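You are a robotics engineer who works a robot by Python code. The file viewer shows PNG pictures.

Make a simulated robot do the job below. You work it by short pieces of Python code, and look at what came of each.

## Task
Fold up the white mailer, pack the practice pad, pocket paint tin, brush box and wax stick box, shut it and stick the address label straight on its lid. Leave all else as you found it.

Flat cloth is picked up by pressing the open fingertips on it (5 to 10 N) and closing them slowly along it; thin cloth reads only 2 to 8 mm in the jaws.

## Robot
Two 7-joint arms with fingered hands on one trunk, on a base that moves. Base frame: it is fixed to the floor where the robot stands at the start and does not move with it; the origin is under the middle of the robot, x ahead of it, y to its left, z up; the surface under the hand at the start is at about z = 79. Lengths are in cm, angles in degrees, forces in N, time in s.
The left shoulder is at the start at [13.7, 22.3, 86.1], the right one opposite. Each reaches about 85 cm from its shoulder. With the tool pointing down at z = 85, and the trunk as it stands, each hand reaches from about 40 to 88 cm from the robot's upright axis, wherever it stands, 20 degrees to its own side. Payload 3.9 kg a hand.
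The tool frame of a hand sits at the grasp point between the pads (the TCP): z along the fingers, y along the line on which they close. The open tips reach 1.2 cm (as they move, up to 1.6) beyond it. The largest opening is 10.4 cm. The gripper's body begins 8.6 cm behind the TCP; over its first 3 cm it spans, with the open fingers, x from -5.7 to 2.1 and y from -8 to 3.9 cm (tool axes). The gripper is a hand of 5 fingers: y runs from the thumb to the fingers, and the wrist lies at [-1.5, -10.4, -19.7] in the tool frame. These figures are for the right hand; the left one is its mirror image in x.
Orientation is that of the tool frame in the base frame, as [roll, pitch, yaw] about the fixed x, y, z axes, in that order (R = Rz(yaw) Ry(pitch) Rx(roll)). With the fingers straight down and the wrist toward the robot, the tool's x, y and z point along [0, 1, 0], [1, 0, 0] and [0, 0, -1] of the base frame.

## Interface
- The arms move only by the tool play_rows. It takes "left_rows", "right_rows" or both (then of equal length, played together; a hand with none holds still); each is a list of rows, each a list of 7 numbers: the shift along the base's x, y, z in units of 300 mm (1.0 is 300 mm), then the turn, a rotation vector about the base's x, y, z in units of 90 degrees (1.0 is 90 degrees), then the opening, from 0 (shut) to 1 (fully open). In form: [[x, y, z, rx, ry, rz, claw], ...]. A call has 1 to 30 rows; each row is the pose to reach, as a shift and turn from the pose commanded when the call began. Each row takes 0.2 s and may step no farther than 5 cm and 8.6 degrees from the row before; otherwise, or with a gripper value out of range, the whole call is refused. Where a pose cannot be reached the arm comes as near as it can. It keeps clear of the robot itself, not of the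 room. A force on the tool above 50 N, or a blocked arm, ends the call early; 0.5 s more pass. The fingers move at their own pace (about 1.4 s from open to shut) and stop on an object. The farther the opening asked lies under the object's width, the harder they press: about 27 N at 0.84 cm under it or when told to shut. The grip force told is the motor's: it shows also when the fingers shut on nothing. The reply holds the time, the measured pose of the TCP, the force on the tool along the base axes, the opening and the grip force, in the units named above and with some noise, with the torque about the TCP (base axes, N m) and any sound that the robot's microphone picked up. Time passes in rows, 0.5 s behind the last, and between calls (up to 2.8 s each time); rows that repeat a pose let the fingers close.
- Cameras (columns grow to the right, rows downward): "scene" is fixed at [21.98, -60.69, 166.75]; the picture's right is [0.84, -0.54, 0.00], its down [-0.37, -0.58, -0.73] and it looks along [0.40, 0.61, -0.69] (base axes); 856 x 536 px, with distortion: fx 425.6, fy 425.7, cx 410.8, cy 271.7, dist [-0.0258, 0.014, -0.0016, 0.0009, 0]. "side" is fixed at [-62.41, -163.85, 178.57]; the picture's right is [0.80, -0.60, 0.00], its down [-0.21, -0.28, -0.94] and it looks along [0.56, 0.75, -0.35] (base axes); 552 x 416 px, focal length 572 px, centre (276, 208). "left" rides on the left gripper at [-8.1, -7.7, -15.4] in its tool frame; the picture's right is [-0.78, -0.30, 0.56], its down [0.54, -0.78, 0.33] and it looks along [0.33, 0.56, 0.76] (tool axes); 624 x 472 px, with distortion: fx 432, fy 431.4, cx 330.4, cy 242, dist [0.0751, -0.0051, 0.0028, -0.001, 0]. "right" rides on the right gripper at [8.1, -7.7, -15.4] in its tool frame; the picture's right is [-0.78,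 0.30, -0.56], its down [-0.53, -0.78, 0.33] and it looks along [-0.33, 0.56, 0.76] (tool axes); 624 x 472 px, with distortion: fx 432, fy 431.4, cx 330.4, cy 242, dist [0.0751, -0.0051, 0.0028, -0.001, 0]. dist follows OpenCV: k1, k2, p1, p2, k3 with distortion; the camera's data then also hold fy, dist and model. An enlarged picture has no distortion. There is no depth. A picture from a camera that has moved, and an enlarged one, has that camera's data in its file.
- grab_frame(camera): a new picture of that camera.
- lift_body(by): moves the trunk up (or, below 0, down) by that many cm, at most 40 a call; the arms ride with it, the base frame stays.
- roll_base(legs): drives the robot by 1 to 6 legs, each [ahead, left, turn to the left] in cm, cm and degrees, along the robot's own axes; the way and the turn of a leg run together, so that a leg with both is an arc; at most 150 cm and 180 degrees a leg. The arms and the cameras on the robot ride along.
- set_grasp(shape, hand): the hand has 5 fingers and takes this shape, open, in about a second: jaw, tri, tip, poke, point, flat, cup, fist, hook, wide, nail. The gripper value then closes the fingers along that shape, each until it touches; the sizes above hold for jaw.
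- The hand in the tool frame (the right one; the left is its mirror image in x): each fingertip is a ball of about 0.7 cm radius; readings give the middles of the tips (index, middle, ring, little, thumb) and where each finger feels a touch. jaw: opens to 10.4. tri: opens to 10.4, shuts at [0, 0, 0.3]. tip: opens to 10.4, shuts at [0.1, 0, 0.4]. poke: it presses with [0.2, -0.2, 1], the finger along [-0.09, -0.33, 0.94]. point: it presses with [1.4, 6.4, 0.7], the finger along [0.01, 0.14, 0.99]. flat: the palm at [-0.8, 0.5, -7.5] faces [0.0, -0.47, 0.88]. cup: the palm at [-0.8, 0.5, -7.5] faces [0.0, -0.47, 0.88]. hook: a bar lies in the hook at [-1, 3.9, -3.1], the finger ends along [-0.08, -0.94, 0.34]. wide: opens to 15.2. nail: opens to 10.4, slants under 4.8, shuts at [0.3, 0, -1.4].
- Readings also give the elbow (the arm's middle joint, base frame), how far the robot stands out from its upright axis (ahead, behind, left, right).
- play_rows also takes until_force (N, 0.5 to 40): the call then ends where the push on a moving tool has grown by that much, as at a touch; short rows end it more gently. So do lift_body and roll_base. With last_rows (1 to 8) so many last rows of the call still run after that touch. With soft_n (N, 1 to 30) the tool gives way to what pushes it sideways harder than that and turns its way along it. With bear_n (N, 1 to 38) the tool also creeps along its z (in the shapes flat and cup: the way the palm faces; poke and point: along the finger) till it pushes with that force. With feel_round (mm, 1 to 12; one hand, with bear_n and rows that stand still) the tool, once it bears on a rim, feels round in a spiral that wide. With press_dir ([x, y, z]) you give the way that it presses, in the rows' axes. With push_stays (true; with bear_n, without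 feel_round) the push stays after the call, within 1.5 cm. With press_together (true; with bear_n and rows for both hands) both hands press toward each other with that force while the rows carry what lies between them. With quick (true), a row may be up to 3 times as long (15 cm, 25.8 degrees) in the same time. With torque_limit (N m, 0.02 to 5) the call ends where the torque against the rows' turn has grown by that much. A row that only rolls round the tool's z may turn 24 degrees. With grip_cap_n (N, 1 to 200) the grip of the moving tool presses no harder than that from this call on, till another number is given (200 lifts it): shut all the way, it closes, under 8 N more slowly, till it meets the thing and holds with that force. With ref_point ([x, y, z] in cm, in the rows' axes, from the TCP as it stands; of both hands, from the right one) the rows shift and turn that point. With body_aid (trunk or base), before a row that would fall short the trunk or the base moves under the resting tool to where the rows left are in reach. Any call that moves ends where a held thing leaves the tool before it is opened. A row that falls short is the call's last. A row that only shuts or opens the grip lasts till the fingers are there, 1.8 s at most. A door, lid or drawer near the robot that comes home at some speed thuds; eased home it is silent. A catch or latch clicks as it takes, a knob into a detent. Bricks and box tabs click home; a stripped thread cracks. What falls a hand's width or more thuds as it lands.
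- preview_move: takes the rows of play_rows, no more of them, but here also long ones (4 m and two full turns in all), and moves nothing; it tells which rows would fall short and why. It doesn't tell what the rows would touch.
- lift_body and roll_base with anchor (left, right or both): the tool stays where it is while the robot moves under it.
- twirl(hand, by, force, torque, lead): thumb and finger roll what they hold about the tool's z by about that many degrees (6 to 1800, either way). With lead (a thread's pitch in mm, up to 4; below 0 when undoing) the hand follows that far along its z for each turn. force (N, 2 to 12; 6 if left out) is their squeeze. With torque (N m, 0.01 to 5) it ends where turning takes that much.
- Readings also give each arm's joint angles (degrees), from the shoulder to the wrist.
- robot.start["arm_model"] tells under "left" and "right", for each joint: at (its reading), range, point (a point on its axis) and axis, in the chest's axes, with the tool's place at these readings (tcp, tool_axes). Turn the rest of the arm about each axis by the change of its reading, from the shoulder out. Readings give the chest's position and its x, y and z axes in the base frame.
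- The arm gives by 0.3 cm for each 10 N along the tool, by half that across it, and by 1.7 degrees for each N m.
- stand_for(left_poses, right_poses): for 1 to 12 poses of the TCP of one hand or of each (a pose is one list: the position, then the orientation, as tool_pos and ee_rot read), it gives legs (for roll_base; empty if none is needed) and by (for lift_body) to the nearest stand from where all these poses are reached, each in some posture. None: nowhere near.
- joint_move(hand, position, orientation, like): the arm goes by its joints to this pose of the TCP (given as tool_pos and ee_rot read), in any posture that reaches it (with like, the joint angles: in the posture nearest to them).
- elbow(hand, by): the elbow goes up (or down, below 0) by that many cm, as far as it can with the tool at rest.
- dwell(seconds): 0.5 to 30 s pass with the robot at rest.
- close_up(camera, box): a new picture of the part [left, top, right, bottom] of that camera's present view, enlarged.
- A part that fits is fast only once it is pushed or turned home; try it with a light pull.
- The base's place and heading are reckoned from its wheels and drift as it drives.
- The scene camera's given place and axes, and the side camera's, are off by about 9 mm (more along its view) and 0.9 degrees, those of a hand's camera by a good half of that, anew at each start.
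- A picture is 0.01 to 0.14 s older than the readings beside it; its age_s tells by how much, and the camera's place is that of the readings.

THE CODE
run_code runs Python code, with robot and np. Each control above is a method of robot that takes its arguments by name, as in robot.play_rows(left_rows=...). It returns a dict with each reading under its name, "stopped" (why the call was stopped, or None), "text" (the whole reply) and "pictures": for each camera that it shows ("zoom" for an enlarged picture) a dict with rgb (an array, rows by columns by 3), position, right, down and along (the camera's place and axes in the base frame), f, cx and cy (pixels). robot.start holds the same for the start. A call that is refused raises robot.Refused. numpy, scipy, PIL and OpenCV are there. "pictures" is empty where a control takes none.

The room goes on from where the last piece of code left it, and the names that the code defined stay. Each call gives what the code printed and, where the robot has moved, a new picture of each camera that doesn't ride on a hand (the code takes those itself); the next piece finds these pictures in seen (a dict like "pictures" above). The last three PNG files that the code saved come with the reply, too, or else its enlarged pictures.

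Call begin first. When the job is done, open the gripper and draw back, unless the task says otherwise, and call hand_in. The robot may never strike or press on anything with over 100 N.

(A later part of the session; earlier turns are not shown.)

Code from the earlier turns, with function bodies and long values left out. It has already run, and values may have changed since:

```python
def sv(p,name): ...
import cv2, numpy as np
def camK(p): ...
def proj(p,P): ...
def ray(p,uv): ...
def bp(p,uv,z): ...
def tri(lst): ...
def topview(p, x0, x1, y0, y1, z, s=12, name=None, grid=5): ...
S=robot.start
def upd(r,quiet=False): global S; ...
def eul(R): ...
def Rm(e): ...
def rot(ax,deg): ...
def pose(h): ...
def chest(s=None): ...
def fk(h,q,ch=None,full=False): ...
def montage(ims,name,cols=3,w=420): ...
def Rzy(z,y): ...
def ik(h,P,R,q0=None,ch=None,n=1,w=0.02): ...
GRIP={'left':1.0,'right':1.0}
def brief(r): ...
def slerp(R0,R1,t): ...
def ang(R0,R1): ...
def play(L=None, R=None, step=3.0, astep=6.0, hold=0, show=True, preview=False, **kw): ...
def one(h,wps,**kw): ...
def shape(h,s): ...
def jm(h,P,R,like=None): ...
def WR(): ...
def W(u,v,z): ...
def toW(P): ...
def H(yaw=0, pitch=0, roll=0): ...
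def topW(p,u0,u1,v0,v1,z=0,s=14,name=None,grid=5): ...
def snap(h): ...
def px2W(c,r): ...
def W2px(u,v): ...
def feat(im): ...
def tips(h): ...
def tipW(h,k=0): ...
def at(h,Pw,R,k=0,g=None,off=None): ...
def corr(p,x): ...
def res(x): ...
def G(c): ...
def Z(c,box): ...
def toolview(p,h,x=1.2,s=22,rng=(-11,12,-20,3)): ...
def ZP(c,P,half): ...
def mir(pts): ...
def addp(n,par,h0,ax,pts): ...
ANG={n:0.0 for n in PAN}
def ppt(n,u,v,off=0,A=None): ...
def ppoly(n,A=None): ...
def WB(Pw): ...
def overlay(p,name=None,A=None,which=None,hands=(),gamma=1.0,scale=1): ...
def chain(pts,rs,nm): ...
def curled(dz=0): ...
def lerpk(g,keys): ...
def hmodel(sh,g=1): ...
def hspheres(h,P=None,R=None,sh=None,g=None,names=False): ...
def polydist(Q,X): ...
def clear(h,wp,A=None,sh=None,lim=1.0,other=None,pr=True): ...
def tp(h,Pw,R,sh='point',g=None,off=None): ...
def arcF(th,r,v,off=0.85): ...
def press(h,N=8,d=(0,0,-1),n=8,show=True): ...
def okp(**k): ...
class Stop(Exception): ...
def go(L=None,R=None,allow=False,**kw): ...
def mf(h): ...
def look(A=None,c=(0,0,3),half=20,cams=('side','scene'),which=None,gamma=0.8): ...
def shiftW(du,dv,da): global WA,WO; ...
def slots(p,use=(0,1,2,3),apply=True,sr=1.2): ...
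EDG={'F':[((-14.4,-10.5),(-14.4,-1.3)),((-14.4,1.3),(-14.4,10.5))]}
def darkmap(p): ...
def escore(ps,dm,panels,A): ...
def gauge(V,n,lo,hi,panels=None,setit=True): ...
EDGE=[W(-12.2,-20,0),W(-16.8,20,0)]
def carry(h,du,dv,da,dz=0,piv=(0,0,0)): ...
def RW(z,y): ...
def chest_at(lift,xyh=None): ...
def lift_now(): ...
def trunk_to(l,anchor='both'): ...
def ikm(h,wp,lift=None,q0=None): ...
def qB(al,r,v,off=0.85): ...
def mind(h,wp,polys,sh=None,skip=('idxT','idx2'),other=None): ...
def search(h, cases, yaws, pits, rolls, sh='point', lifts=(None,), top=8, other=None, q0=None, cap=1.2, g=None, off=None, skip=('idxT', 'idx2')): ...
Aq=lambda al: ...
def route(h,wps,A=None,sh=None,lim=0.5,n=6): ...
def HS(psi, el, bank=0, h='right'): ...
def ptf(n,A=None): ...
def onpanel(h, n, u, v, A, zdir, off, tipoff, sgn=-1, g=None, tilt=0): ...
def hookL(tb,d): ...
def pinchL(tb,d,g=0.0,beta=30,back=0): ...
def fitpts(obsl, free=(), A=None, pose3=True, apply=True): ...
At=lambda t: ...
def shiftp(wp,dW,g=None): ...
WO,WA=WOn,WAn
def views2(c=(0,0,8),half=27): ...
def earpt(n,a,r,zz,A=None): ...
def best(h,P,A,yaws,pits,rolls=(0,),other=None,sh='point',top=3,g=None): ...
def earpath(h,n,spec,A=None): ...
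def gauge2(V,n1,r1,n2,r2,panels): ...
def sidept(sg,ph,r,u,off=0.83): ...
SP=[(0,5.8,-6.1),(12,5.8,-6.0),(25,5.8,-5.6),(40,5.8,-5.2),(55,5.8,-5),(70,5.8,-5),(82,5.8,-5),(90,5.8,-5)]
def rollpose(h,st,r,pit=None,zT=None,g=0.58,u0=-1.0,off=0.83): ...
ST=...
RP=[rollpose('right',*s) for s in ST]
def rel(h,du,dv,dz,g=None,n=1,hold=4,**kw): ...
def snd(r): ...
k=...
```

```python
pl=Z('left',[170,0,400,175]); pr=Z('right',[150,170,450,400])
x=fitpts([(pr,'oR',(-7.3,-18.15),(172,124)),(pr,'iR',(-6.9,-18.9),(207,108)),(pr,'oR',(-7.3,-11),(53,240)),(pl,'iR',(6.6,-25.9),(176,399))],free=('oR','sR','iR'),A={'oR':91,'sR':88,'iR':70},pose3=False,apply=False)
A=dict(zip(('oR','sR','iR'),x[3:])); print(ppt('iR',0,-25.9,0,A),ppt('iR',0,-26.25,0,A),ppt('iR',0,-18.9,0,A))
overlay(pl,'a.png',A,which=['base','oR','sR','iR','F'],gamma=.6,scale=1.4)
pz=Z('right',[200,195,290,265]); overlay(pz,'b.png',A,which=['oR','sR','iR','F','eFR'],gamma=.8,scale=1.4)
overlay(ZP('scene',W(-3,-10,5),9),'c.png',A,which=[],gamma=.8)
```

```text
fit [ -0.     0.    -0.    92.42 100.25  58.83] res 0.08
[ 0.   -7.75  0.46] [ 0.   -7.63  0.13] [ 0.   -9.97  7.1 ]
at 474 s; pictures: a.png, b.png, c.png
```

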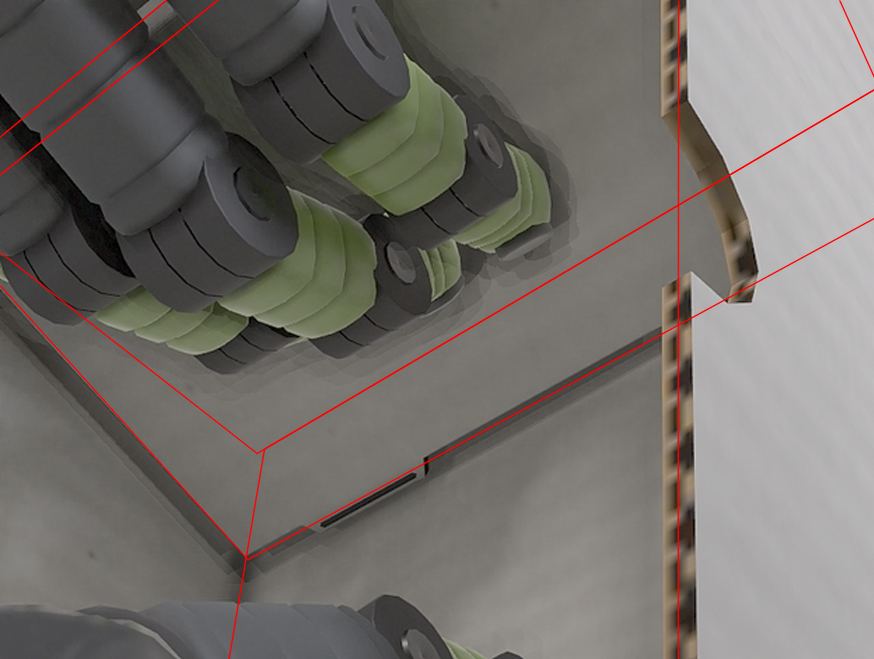

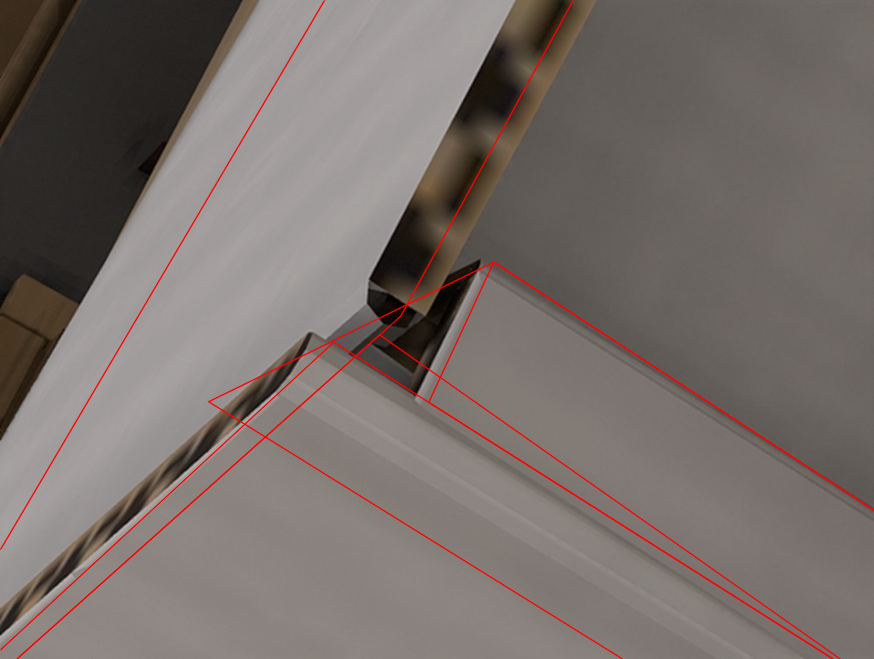

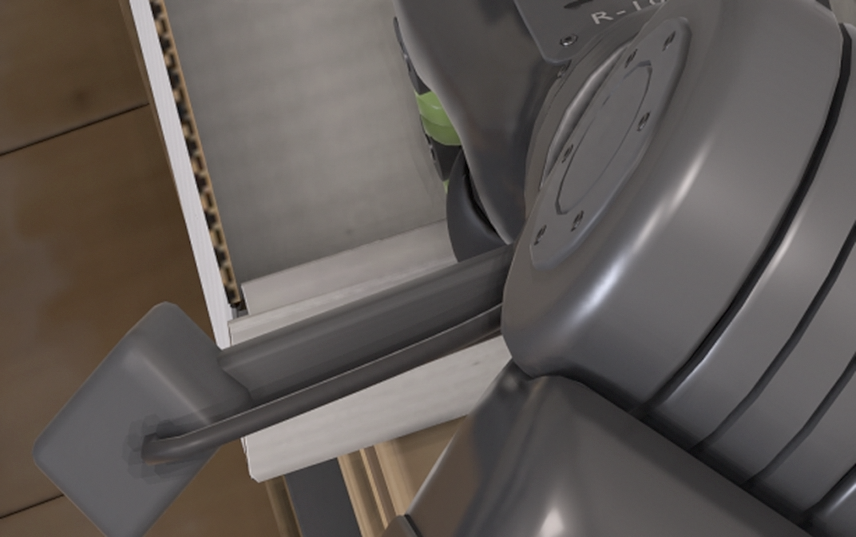

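```python
def relrot(h,axW,deg,pivW,d=(0,0,0),n=2,hold=4,g=None,**kw):
    P,R=pose(h); ax=WR()@np.array(axW,float); c=W(*pivW); g=GRIP[h] if g is None else g; rows=[]
    for i in range(1,n+1):
        a=deg*i/n; Q=c+rot(ax,a)@(P-c)+WR()@np.array(d,float)*i/n
        rows.append([*((Q-P)/30),*(ax*a/90),g])
    rows+=[rows[-1]]*hold
    r=upd(robot.play_rows(**{h+'_rows':np.array(rows).tolist()},**kw)); GRIP[h]=g; return r
for k in range(4):
    r=relrot('right',(1,0,0),3,tipW('right',4),d=(0,0.03,0.03)); print(toW(pose('right')[0]),mf('right'),np.array(S['right_torque'])@WR(),S['right_width'],S['right_gripper_force'],snd(r))
    if S['right_width']<1.25: break
sv(Z('left',[170,0,400,175]),'a.png'); sv(Z('right',[150,170,450,400]),'b.png')
```

```text
[ -0.9  -10.17   3.95] [-1.61  2.85  0.05] [0.01 0.01 0.04] 1.75 19.9 []
[ -0.86 -10.3    3.78] [-1.28  0.32 -0.26] [-0.11  0.05  0.02] 1.56 20.5 []
[ -0.77 -10.38   3.97] [-0.55 -0.73 -0.47] [-0.08  0.08  0.07] 1.21 20.3 []
at 479 s; pictures: scene, side, a.png, b.png
```

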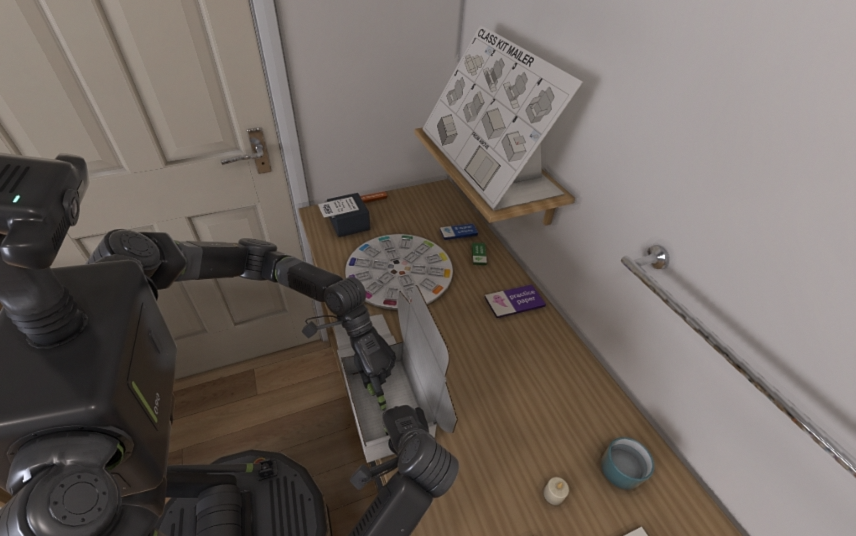

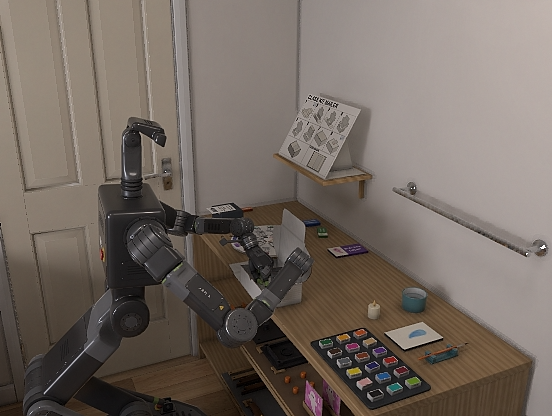

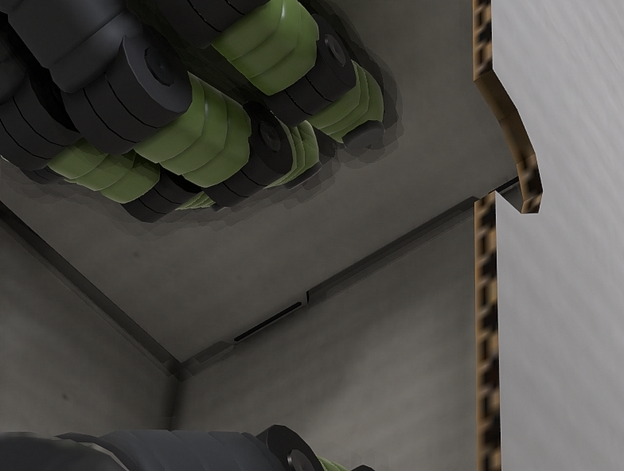

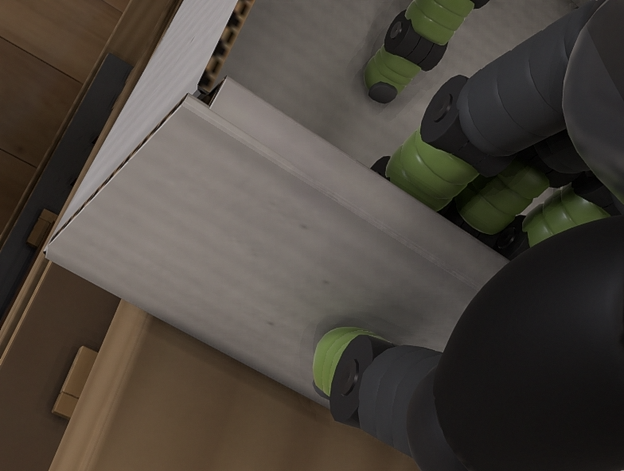

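```python
for k in range(3):
    r=relrot('right',(1,0,0),2.5,tipW('right',4),d=(0,0.0,0.03)); print(toW(pose('right')[0]),mf('right'),np.array(S['right_torque'])@WR(),S['right_width'],S['right_gripper_force'],snd(r))
    if S['right_width']<0.8 or snd(r): break
print(r['text'])
sv(Z('left',[170,0,400,175]),'a.png'); sv(Z('right',[150,170,450,400]),'b.png')
```

```text
[ -1.01 -10.36   4.11] [ 0.63 -1.75 -2.51] [-0.1   0.03  0.14] 0.84 20.1 []
[ -0.91 -10.4    4.26] [ 0.33 -2.42 -2.68] [-0.13  0.13  0.14] 0.62 20.6 []
t: 482.2
left_tool_pos: [44.59, -12.77, 79.26]
left_ee_rot: [174.6, 0.0, 3.2]
left_force: [-0.4, 1.2, 14.3]
left_mean force: [-0.82, 2.27, 15.2]
left_still pressing with: 14
left_torque: [-0.95, 0.21, -0.04]
left_width: 9.6
left_gripper_force: 0.1
left_shape: point
left_fingertips: [[-1.26, 6.14, 0.08], [0.97, -0.69, -5.82], [2.51, -1.06, -6.38], [3.63, -0.91, -6.74], [-1.8, 3.06, -2.77]]
left_touch: [[-1.54, 6.48, 0.54], -, -, -, -]
left_joint angles: [48.0, 35.4, -55.3, 103.7, 68.6, -60.3, -20.0]
left_elbow: [32.97, 27.05, 93.7]
right_tool_pos: [40.91, -28.65, 83.31]
right_ee_rot: [168.1, -0.2, 165.1]
right_force: [-0.4, -2.3, -1.3]
right_mean force: [-0.3, -2.42, -2.68]
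right_torque: [-0.09, 0.16, 0.14]
right_width: 0.62
right_gripper_force: 20.6
right_shape: jaw
right_fingertips: [[0.66, 0.79, 0.36], [-1.04, 0.86, 0.38], [-2.72, 1.03, -0.13], [-4.37, 1.19, -1.22], [0.06, -1.13, 0.23]]
right_touch: [[0.6, 0.4, 0.15], [-1.08, 0.43, 0.21], [-2.69, 0.45, -0.27], [-4.34, 0.8, -1.31], [0.08, -0.63, 0.4]]
right_joint angles: [41.9, 31.8, -30.5, 93.3, 87.4, -84.1, -55.9]
right_elbow: [10.44, -48.03, 91.13]
right joints allow a turn about the tool's z of: [130.0, -140.0]
trunk travel left (down, up): [-24.5, 14.7]
robot x, y, heading: [-0.04, -4.98, -15.8]
stands out: [52.9, 39.6, 47.6, 46.6]
chest position: [-0.58, -4.81, 112.92]
chest axes: [[0.9583, -0.2748, -0.0788], [0.2757, 0.9613, 0.0004], [0.0757, -0.0221, 0.9969]]
at 482 s; pictures: scene, side, a.png, b.png
```

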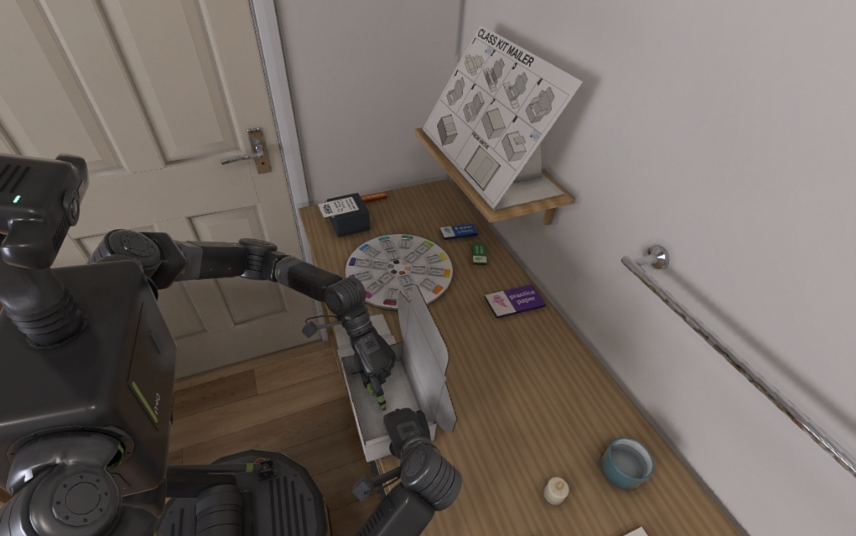

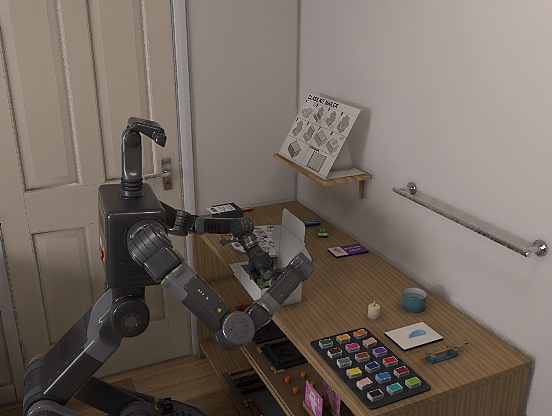

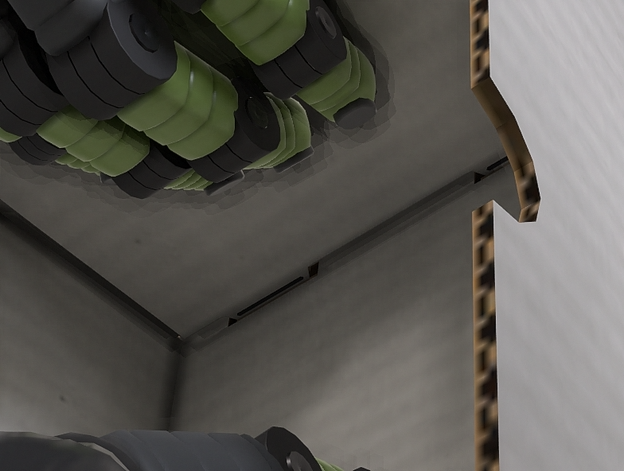

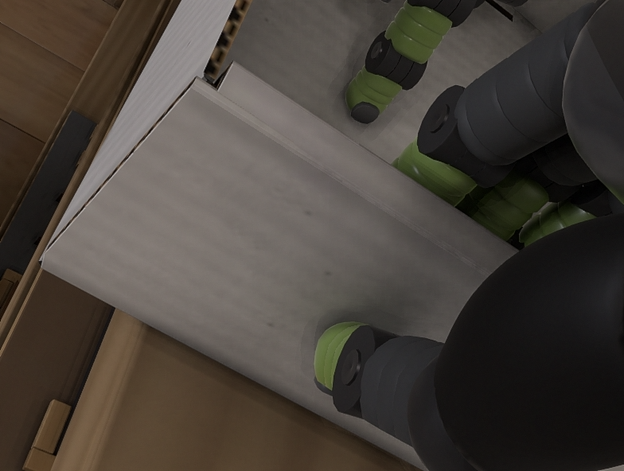

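```python
def snd(r): return [l for l in r['text'].split('\n') if not l.startswith(('t:','left_','right_','trunk','robot x','stands','chest','left joints','right joints'))]
for k in range(5):
    r=relrot('right',(1,0,0),-3,tipW('right',4),d=(0,-0.03,-0.06)); print(toW(pose('right')[0]),mf('right'),np.array(S['right_torque'])@WR(),S['right_width'],S['right_gripper_force'],snd(r))
    if snd(r) or mf('right')[2]>12: break
sv(Z('left',[200,40,360,160]),'a.png'); sv(Z('right',[150,170,450,400]),'b.png')
```

```text
[ -1.   -10.45   4.15] [ 0.3  -2.8  -1.18] [-0.08  0.04  0.1 ] 0.62 20.2 []
[ -0.97 -10.46   4.1 ] [ 0.09 -1.94 -0.03] [-0.03  0.03  0.06] 0.61 19.9 []
[ -0.81 -10.45   4.1 ] [-0.03 -0.69  0.05] [-0.01  0.04  0.13] 0.56 19.4 ['heard: click, click']
at 487 s; pictures: scene, side, a.png, b.png
```

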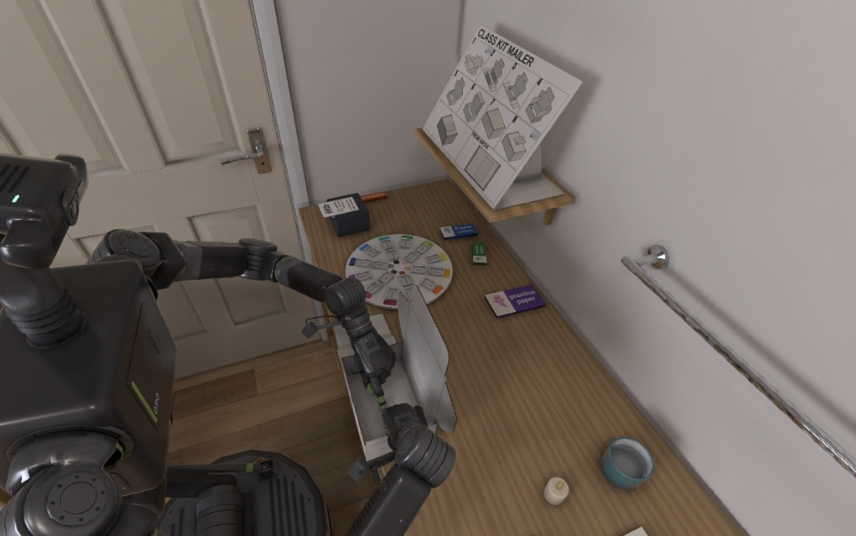

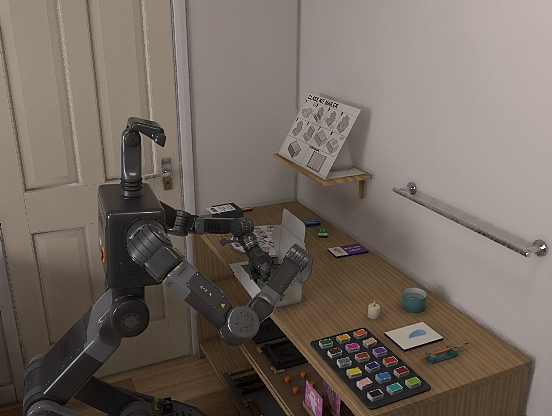

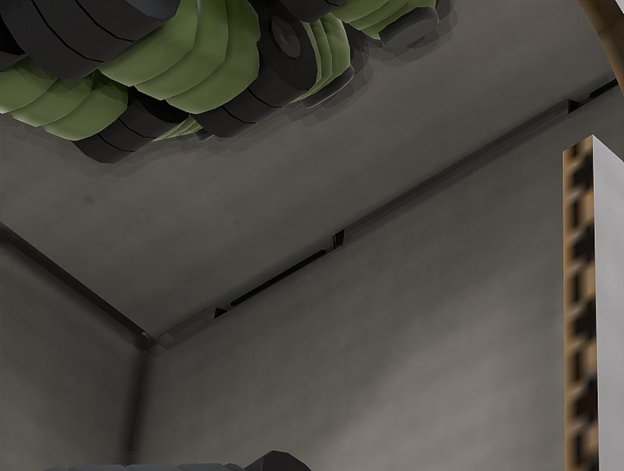

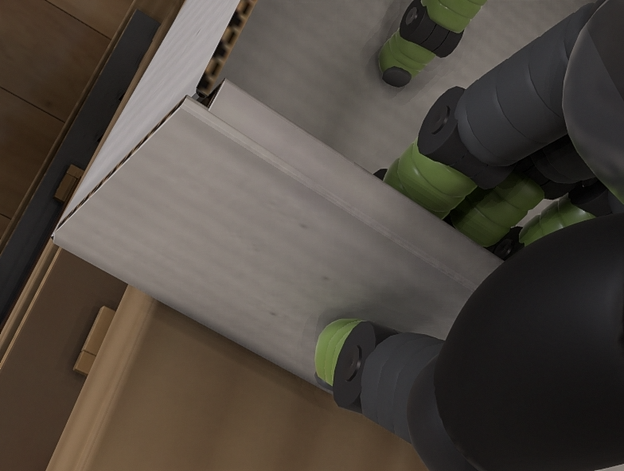

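```python
for k in range(3):
    r=relrot('right',(1,0,0),-3,tipW('right',4),d=(0,0,-0.1)); print(toW(pose('right')[0]),mf('right'),np.array(S['right_torque'])@WR(),S['right_width'],S['right_gripper_force'],snd(r))
    if mf('right')[2]>6: break
sv(Z('left',[200,40,360,160]),'c.png')
r=rel('right',0,0,0,g=0.3,n=1,hold=4); print(snd(r),S['right_width'],S.get('right_touch'))
r=rel('right',0,0,8,n=6,hold=1); print(snd(r))
sv(Z('left',[170,0,470,226]),'a.png'); sv(G('right'),'b.png')
```

```text
[ -0.82 -10.42   4.07] [ 0.3  -0.78  3.34] [ 0.02 -0.01  0.09] 0.6 19.7 []
[ -0.82 -10.33   4.05] [-0.42 -1.37  5.04] [ 0.03 -0.04  0.09] 0.6 20.0 []
[ -0.84 -10.29   4.  ] [ 0.76 -2.55  8.75] [ 0.04 -0.03  0.03] 0.61 20.1 []
['heard: click, click'] 2.97 None
[]
at 496 s; pictures: scene, side, c.png, a.png, b.png
```

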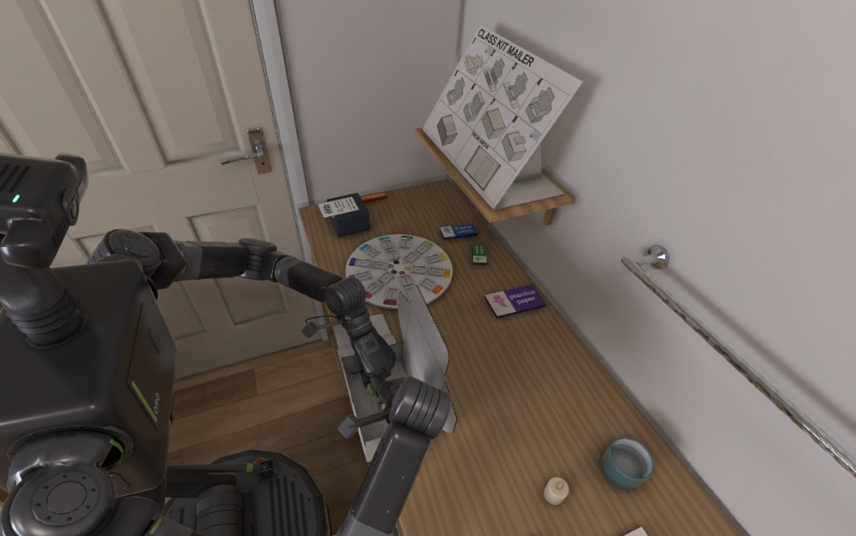

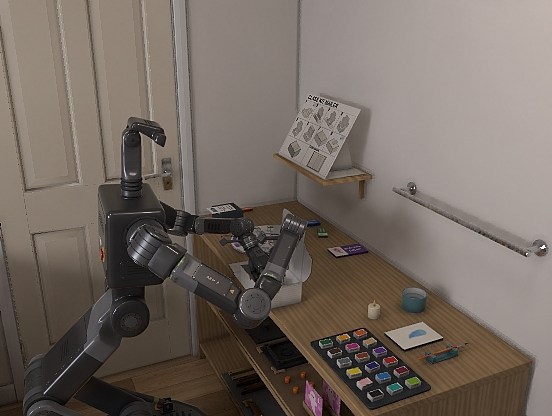

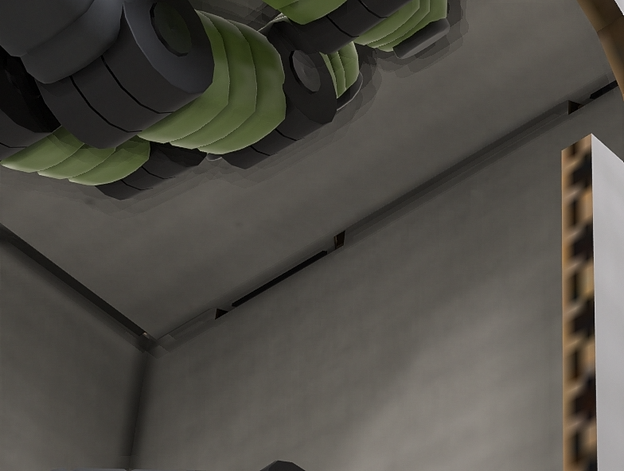

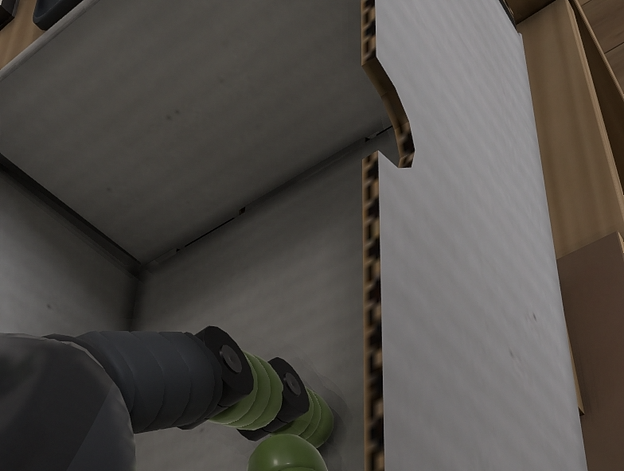

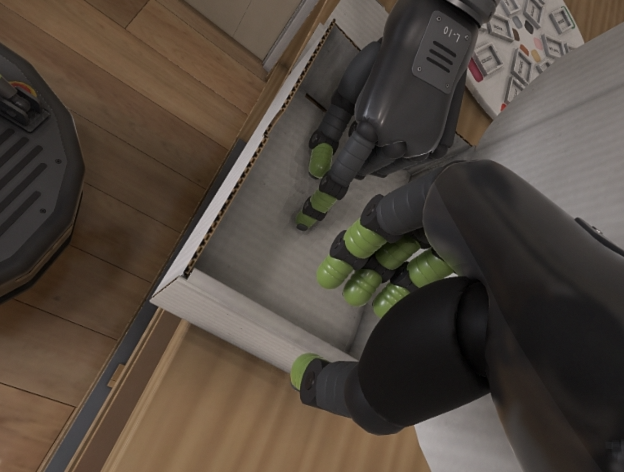

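```python
ANG.update(oR=90,sR=90,iR=90)
sv(Z('left',[230,70,380,150]),'c.png')
wl=[tp('left',(-1,-0.6,4),H(-72,3)),tp('left',(-1,1,14),H(-72,5)),tp('left',(-4,20,17),H(-65,15))]
go(L=wl,step=2,show=False)
Rw=H(90,0); wp=(W(-1,-10.6,5.2),Rw,0.3)
go(R=[(W(-1,-10.6,11),Rw,0.3),wp],step=1,show=False)
go(R=(None,None,0.0),hold=2,grip_cap_n=10,show=False)
go(R=carry('right',0,0,6.5,piv=(0,-10.6,0)),step=0.4,astep=1,hold=2,show=False); print(mf('right'))
c=np.array([0,-10.6,0]); t=c-rot([0,0,1],6.5)@c; shiftW(t[0],t[1],6.5)
go(R=(None,None,0.3),hold=2,show=False); rel('right',0,0,9,n=5,hold=0)
go(R=tp('right',(-3,-22,20),H(60,15)),show=False)
V=look(c=(0,3,4),half=24,cams=('scene','side')); slots(V['scene'],use=(0,1)); print([toW(e) for e in EDGE])
```

```text
[ 0.01  0.05 -0.16]
0 0.34 [ 1.2  -0.95]; 1 0.35 [1.15 0.15]; [array([ -5.63, -22.2 ,   0.  ]), array([-3.68, 18.01,  0.  ])]
at 512 s; pictures: scene, side, c.png, a.png, b.png
```

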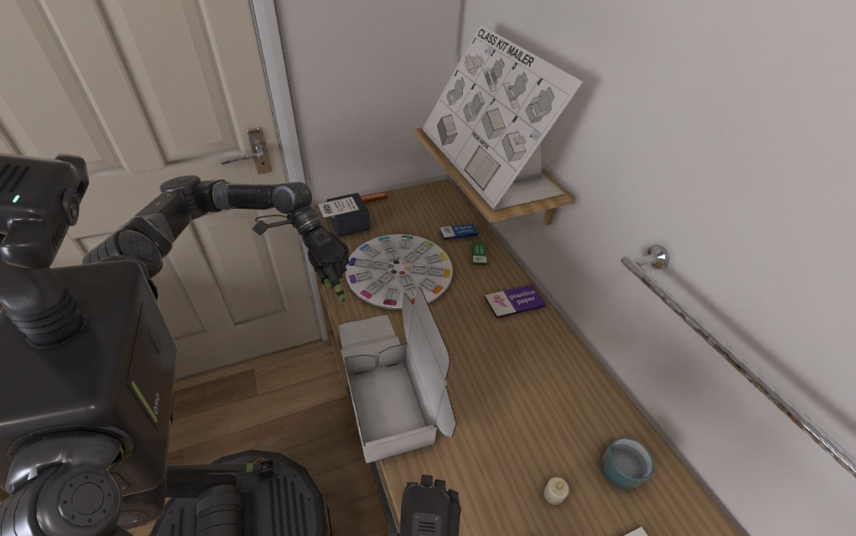

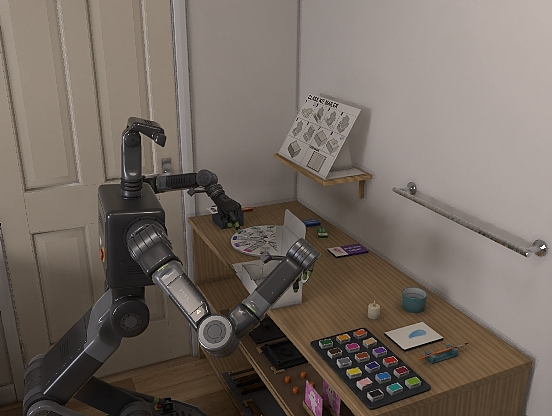

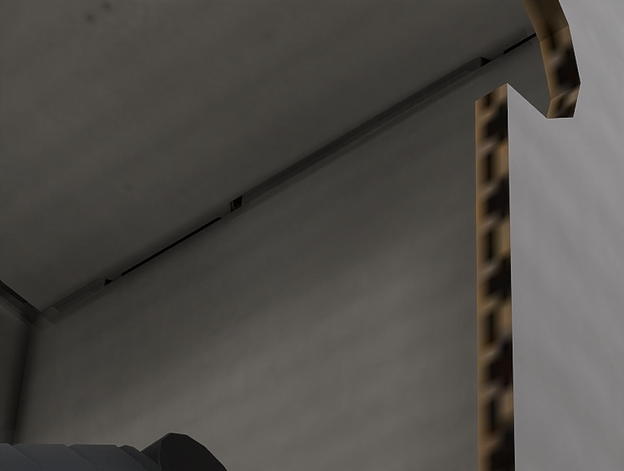

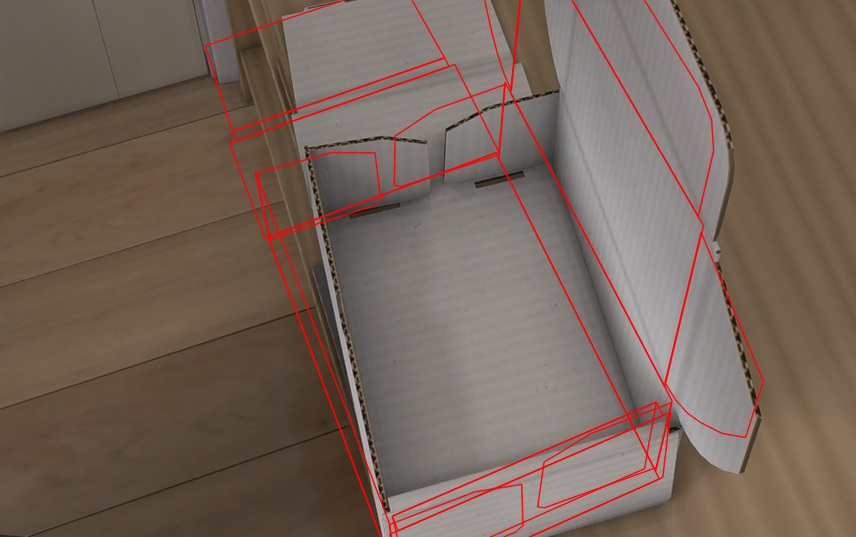

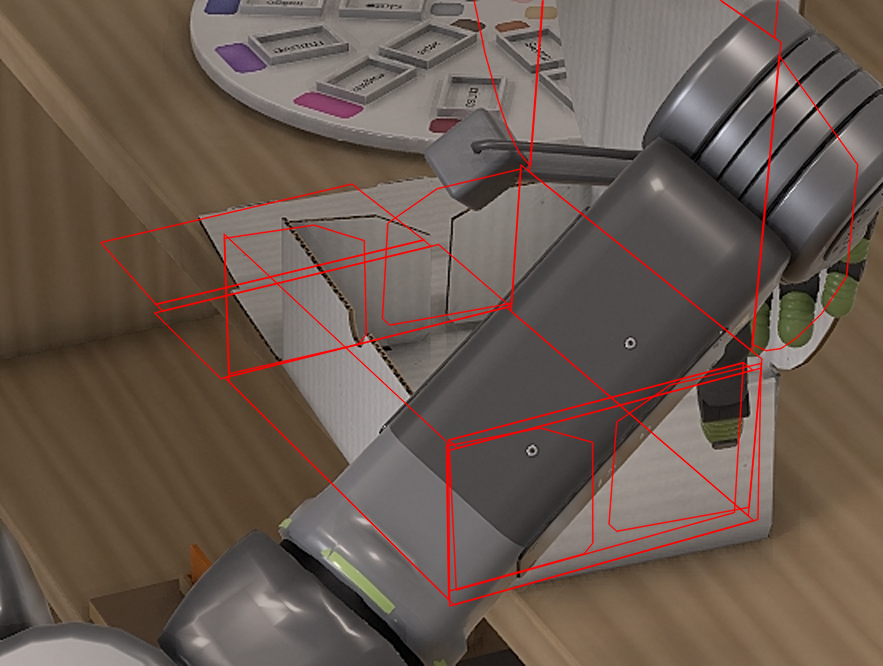

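```python
p=V['scene']; ps_=V['side']
x=fitpts([(p,'base',(3.77,10.17),(499,179)),(p,'base',(-3.77,10.17),(375,210)),(p,'F',(-14.4,10.55),(307,147)),(p,'F',(-14.4,-10.55),(386,509)),(p,'oR',(7.3,-11),(670,500)),(ps_,'iL',(-6.6,25.9),(200/1.6,216/1.6)),(ps_,'oR',(7.3,-11),(770/1.6,535/1.6))],free=('F',))
slots(p,use=(0,1),apply=False)
V=views2((0,0,7),27); gauge(V,'eFL',80,105); gauge(V,'eBL',80,105); gauge({'side':V['side']},'B',78,95,['eBL']); gauge(V,'lid',-15,15,['wR','tuck'])
print(WO,WA,[toW(e) for e in EDGE])
overlay(V['scene'],'a.png',gamma=.8); overlay(G('right'),'b.png',scale=1.4)
```

```text
fit [ 1.44 -0.43 -8.13 90.16] res 0.12
0 0.9 [-0.05  0.  ]; 1 0.84 [-0.1  -0.05]; shift [-0.01 -0.02] 0.38
eFL -> 94.0 {'scene': (93.5, 20.4), 'side': (97.0, 12.9)}
eBL -> 91.0 {'scene': (91.0, 24.5), 'side': (91.0, 15.6)}
B -> 87.0 {'side': (87.0, 16.1)}
lid -> -2.0 {'scene': (-2.0, 14.2), 'side': (4.5, 6.4)}
[ 44.66 -19.23  79.05] -16.572249154874914 [array([ -3.92, -22.56,   0.  ]), array([-7.68, 17.53,  0.  ])]
at 512 s; pictures: a.png, b.png
```

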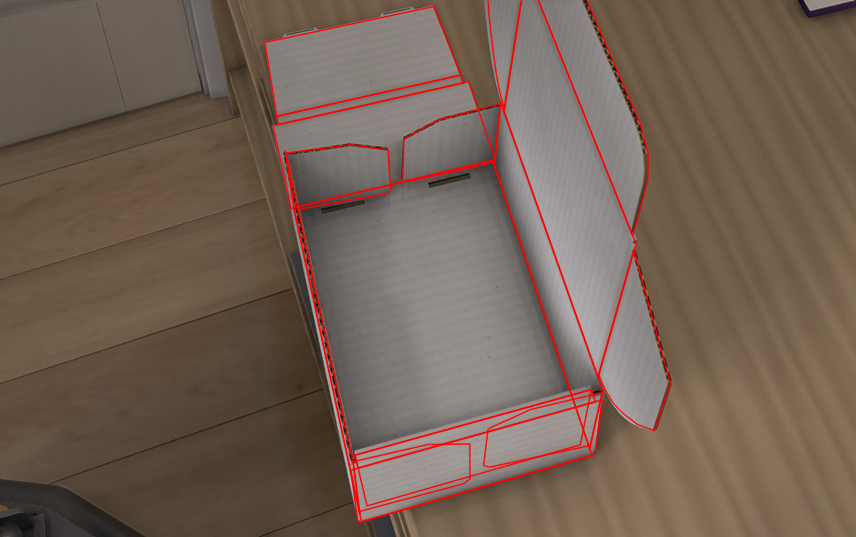

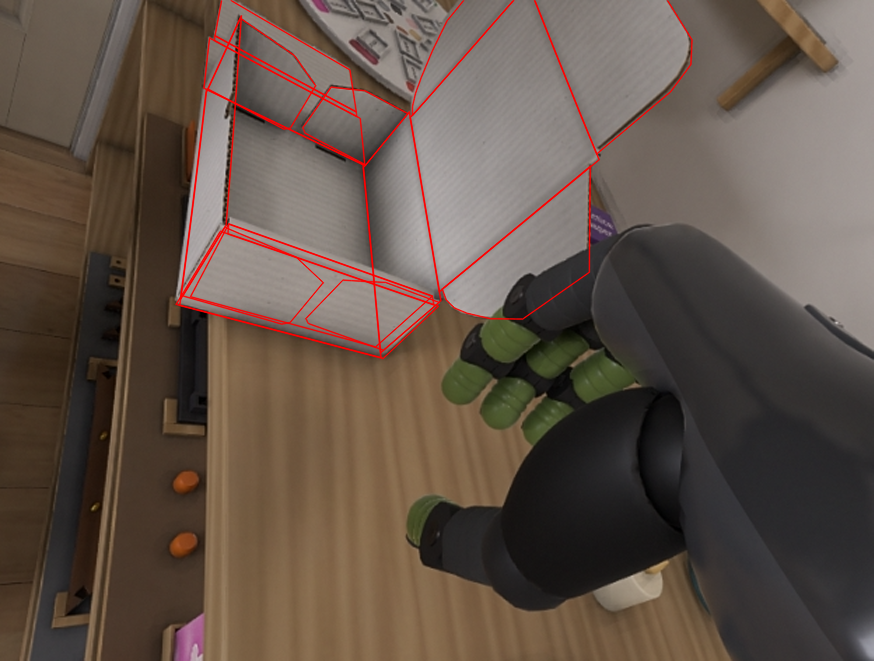

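```python
Rk=H(-75,-8)
wl=[tp('left',(-4.5,7.5,13),Rk),tp('left',(-4.5,7.5,5.8),Rk),tp('left',(-5.8,7.5,5.8),Rk)]
route('left',wl,lim=0.35); print(okp(L=wl+[tp('left',(-9.6,7.2,5.8),Rk)]))
go(L=wl,step=1.5,show=False)
r=go(L=tp('left',(-9.6,7.2,5.8),Rk),step=0.3,until_force=3,show=False); print(r['stopped'])
go(L=[tp('left',(-8.3,7.2,5.8),Rk),tp('left',(-8.3,7.2,13),Rk),tp('left',(-8,22,16),H(-65,10))],step=1.5,show=False)
shiftW(-2.2,0,5)
p=ZP('scene',W(0,0,4),24); slots(p,use=(0,1),sr=2.0); slots(p,use=(0,1))
V=look(c=(0,0,4),half=24,cams=('scene','side')); print([toW(e) for e in EDGE])
```

```text
True
None
0 0.87 [-0.6  0.7]; 1 0.69 [-0.55  0.4 ]; 0 0.87 [-0.6  0.7]; 1 0.69 [-0.55  0.4 ]; [array([ -3.68, -22.32,   0.  ]), array([-3.93, 17.94,  0.  ])]
at 524 s; pictures: scene, side, a.png, b.png
```

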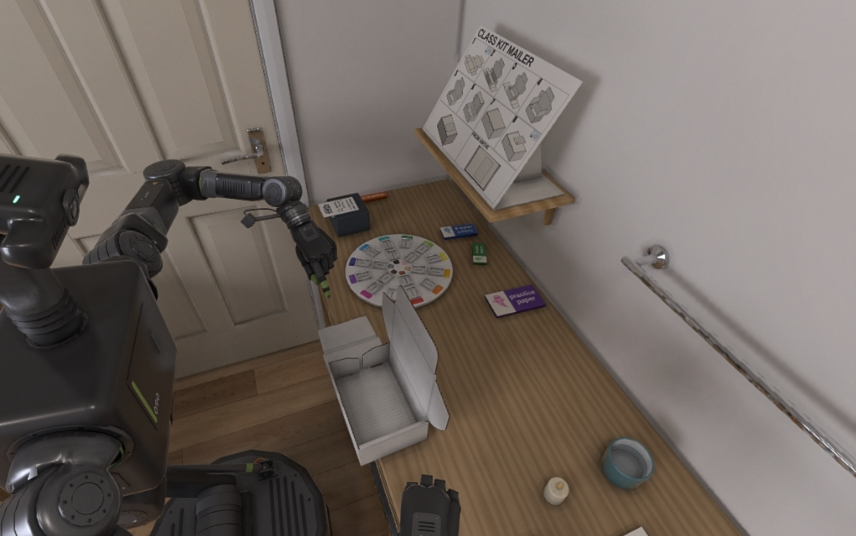

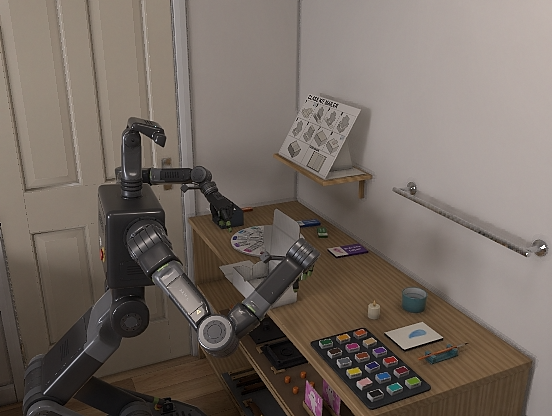

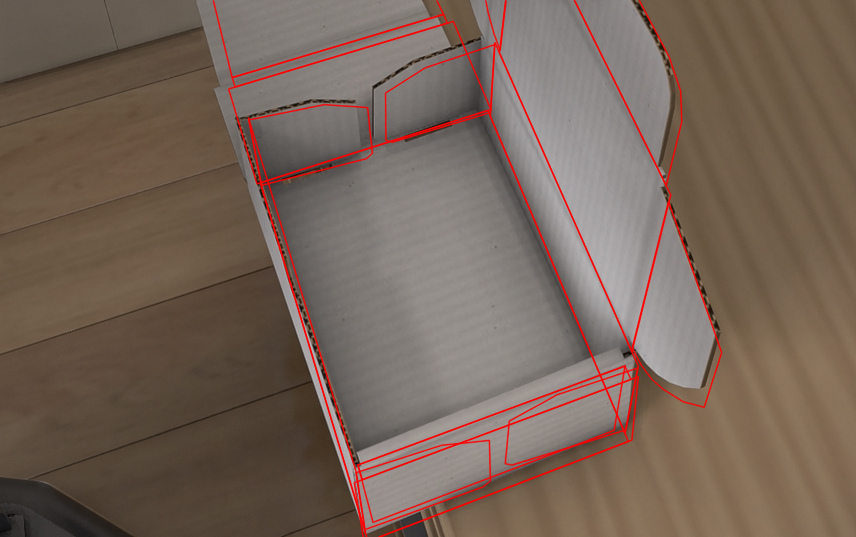

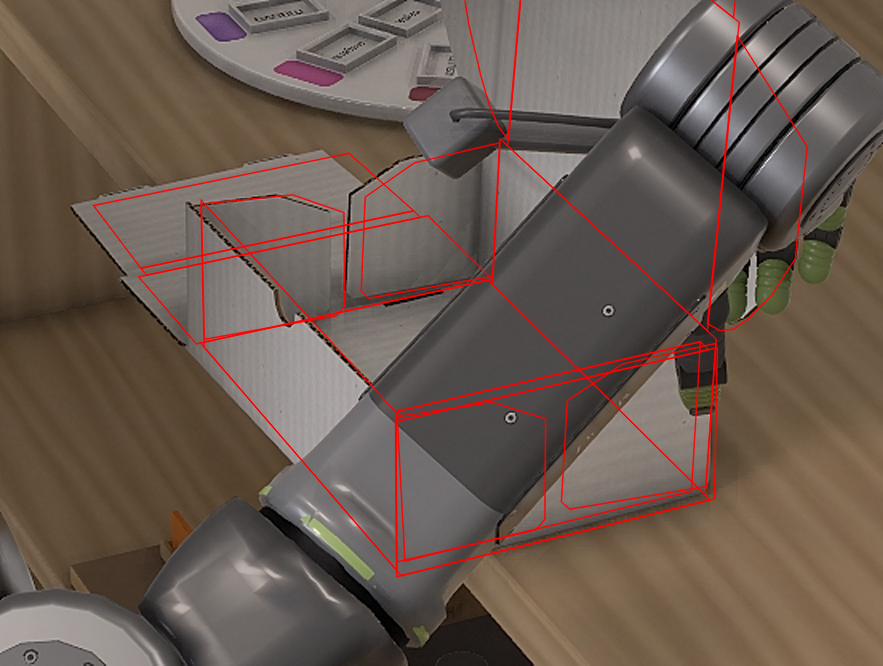

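```python
EDG['base']=[((2.4,10.17),(5.1,10.17)),((-2.4,10.17),(-5.1,10.17))]
def autopose(V,panels,sr=1.0,sa=3,apply=True):
    ps=list(V.values()); dm=[darkmap(p) for p in ps]; X=[]
    for n in panels:
        R,t=ptf(n)
        for a,b in EDG[n]:
            m=int(np.linalg.norm(np.subtract(a,b))*3)+1; X.append(np.linspace([*a,.12],[*b,.12],m)@R.T+t)
    X=np.vstack(X)
    def sc(x):
        Y=WB(X@rot([0,0,1],x[2]+1e-9).T+[x[0],x[1],0]); s=0
        for p,d in zip(ps,dm):
            uv=proj(p,Y).astype(np.float32); s+=cv2.remap(d,uv[:,:1],uv[:,1:],cv2.INTER_LINEAR).mean()
        return s
    b=max((sc((u,v,a)),u,v,a) for u in np.arange(-sr,sr+.01,.2) for v in np.arange(-sr,sr+.01,.2) for a in np.arange(-sa,sa+.01,.75))
    b=max((sc((u,v,a)),u,v,a) for u in b[1]+np.arange(-.15,.16,.05) for v in b[2]+np.arange(-.15,.16,.05) for a in b[3]+np.arange(-.6,.61,.2))
    print('autopose',np.array(b))
    if apply: shiftW(*b[1:])
autopose(V,['F','eFL','eBL','base']); print(WO,WA,[toW(e) for e in EDGE])
gauge(V,'eFL',80,105); gauge(V,'eBL',80,105); gauge(V,'F',80,100,['F','eFL'])
shape('right','point')
wr=[tp('right',(-0.5,-1,16),H(72,8)),tp('right',(-0.5,0.8,10),H(72,3)),tp('right',(-0.5,0.8,1.3),H(72,3))]
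route('right',wr); go(R=wr,show=False); press('right',14,n=9,show=False); print(tipW('right'))
RqL=HS(-70,10,-15,'left')
for ph,r_,u in SP: clear('left',tp('left',sidept(1,ph,r_,u),RqL),{'oL':ph},lim=0.5)
wl=[tp('left',(-10,21,13),H(-65,25)),tp('left',(-11,18,8),HS(-70,-25,-55,'left')),tp('left',(-10.5,17.5,4),RqL),tp('left',(-10,17.5,-1.6),RqL)]
route('left',wl); print(okp(L=wl+[tp('left',sidept(1,ph,r_,u),RqL) for ph,r_,u in SP]))
overlay(V['scene'],'a.png',gamma=.8)
```

```text
autopose [46.83 -0.25  0.55  1.85]
[ 42.42 -18.02  79.05] -9.722249154874914 [array([ -4.17, -22.75,   0.  ]), array([-3.12, 17.5 ,  0.  ])]
eFL -> 93.5 {'scene': (93.5, 22.0), 'side': (97.0, 12.6)}
eBL -> 91.5 {'scene': (91.0, 29.0), 'side': (92.5, 19.4)}
F -> 90.0 {'scene': (90.0, 27.9), 'side': (90.0, 20.4)}
  near (2, 1.0, [('base', 'idxT', 0.4)])
[-0.31  1.1   0.69]
[('oL', 'idxT', 0.0), ('sL', 'idx2', 0.4)]
[('oL', 'idxT', 0.0)]
[('oL', 'idxT', 0.0)]
[('oL', 'idxT', 0.0)]
[('oL', 'idxT', 0.0)]
[('oL', 'idxT', 0.0)]
[('oL', 'idxT', 0.0)]
[('oL', 'idxT', 0.0)]
True
at 531 s; pictures: scene, side, a.png
```

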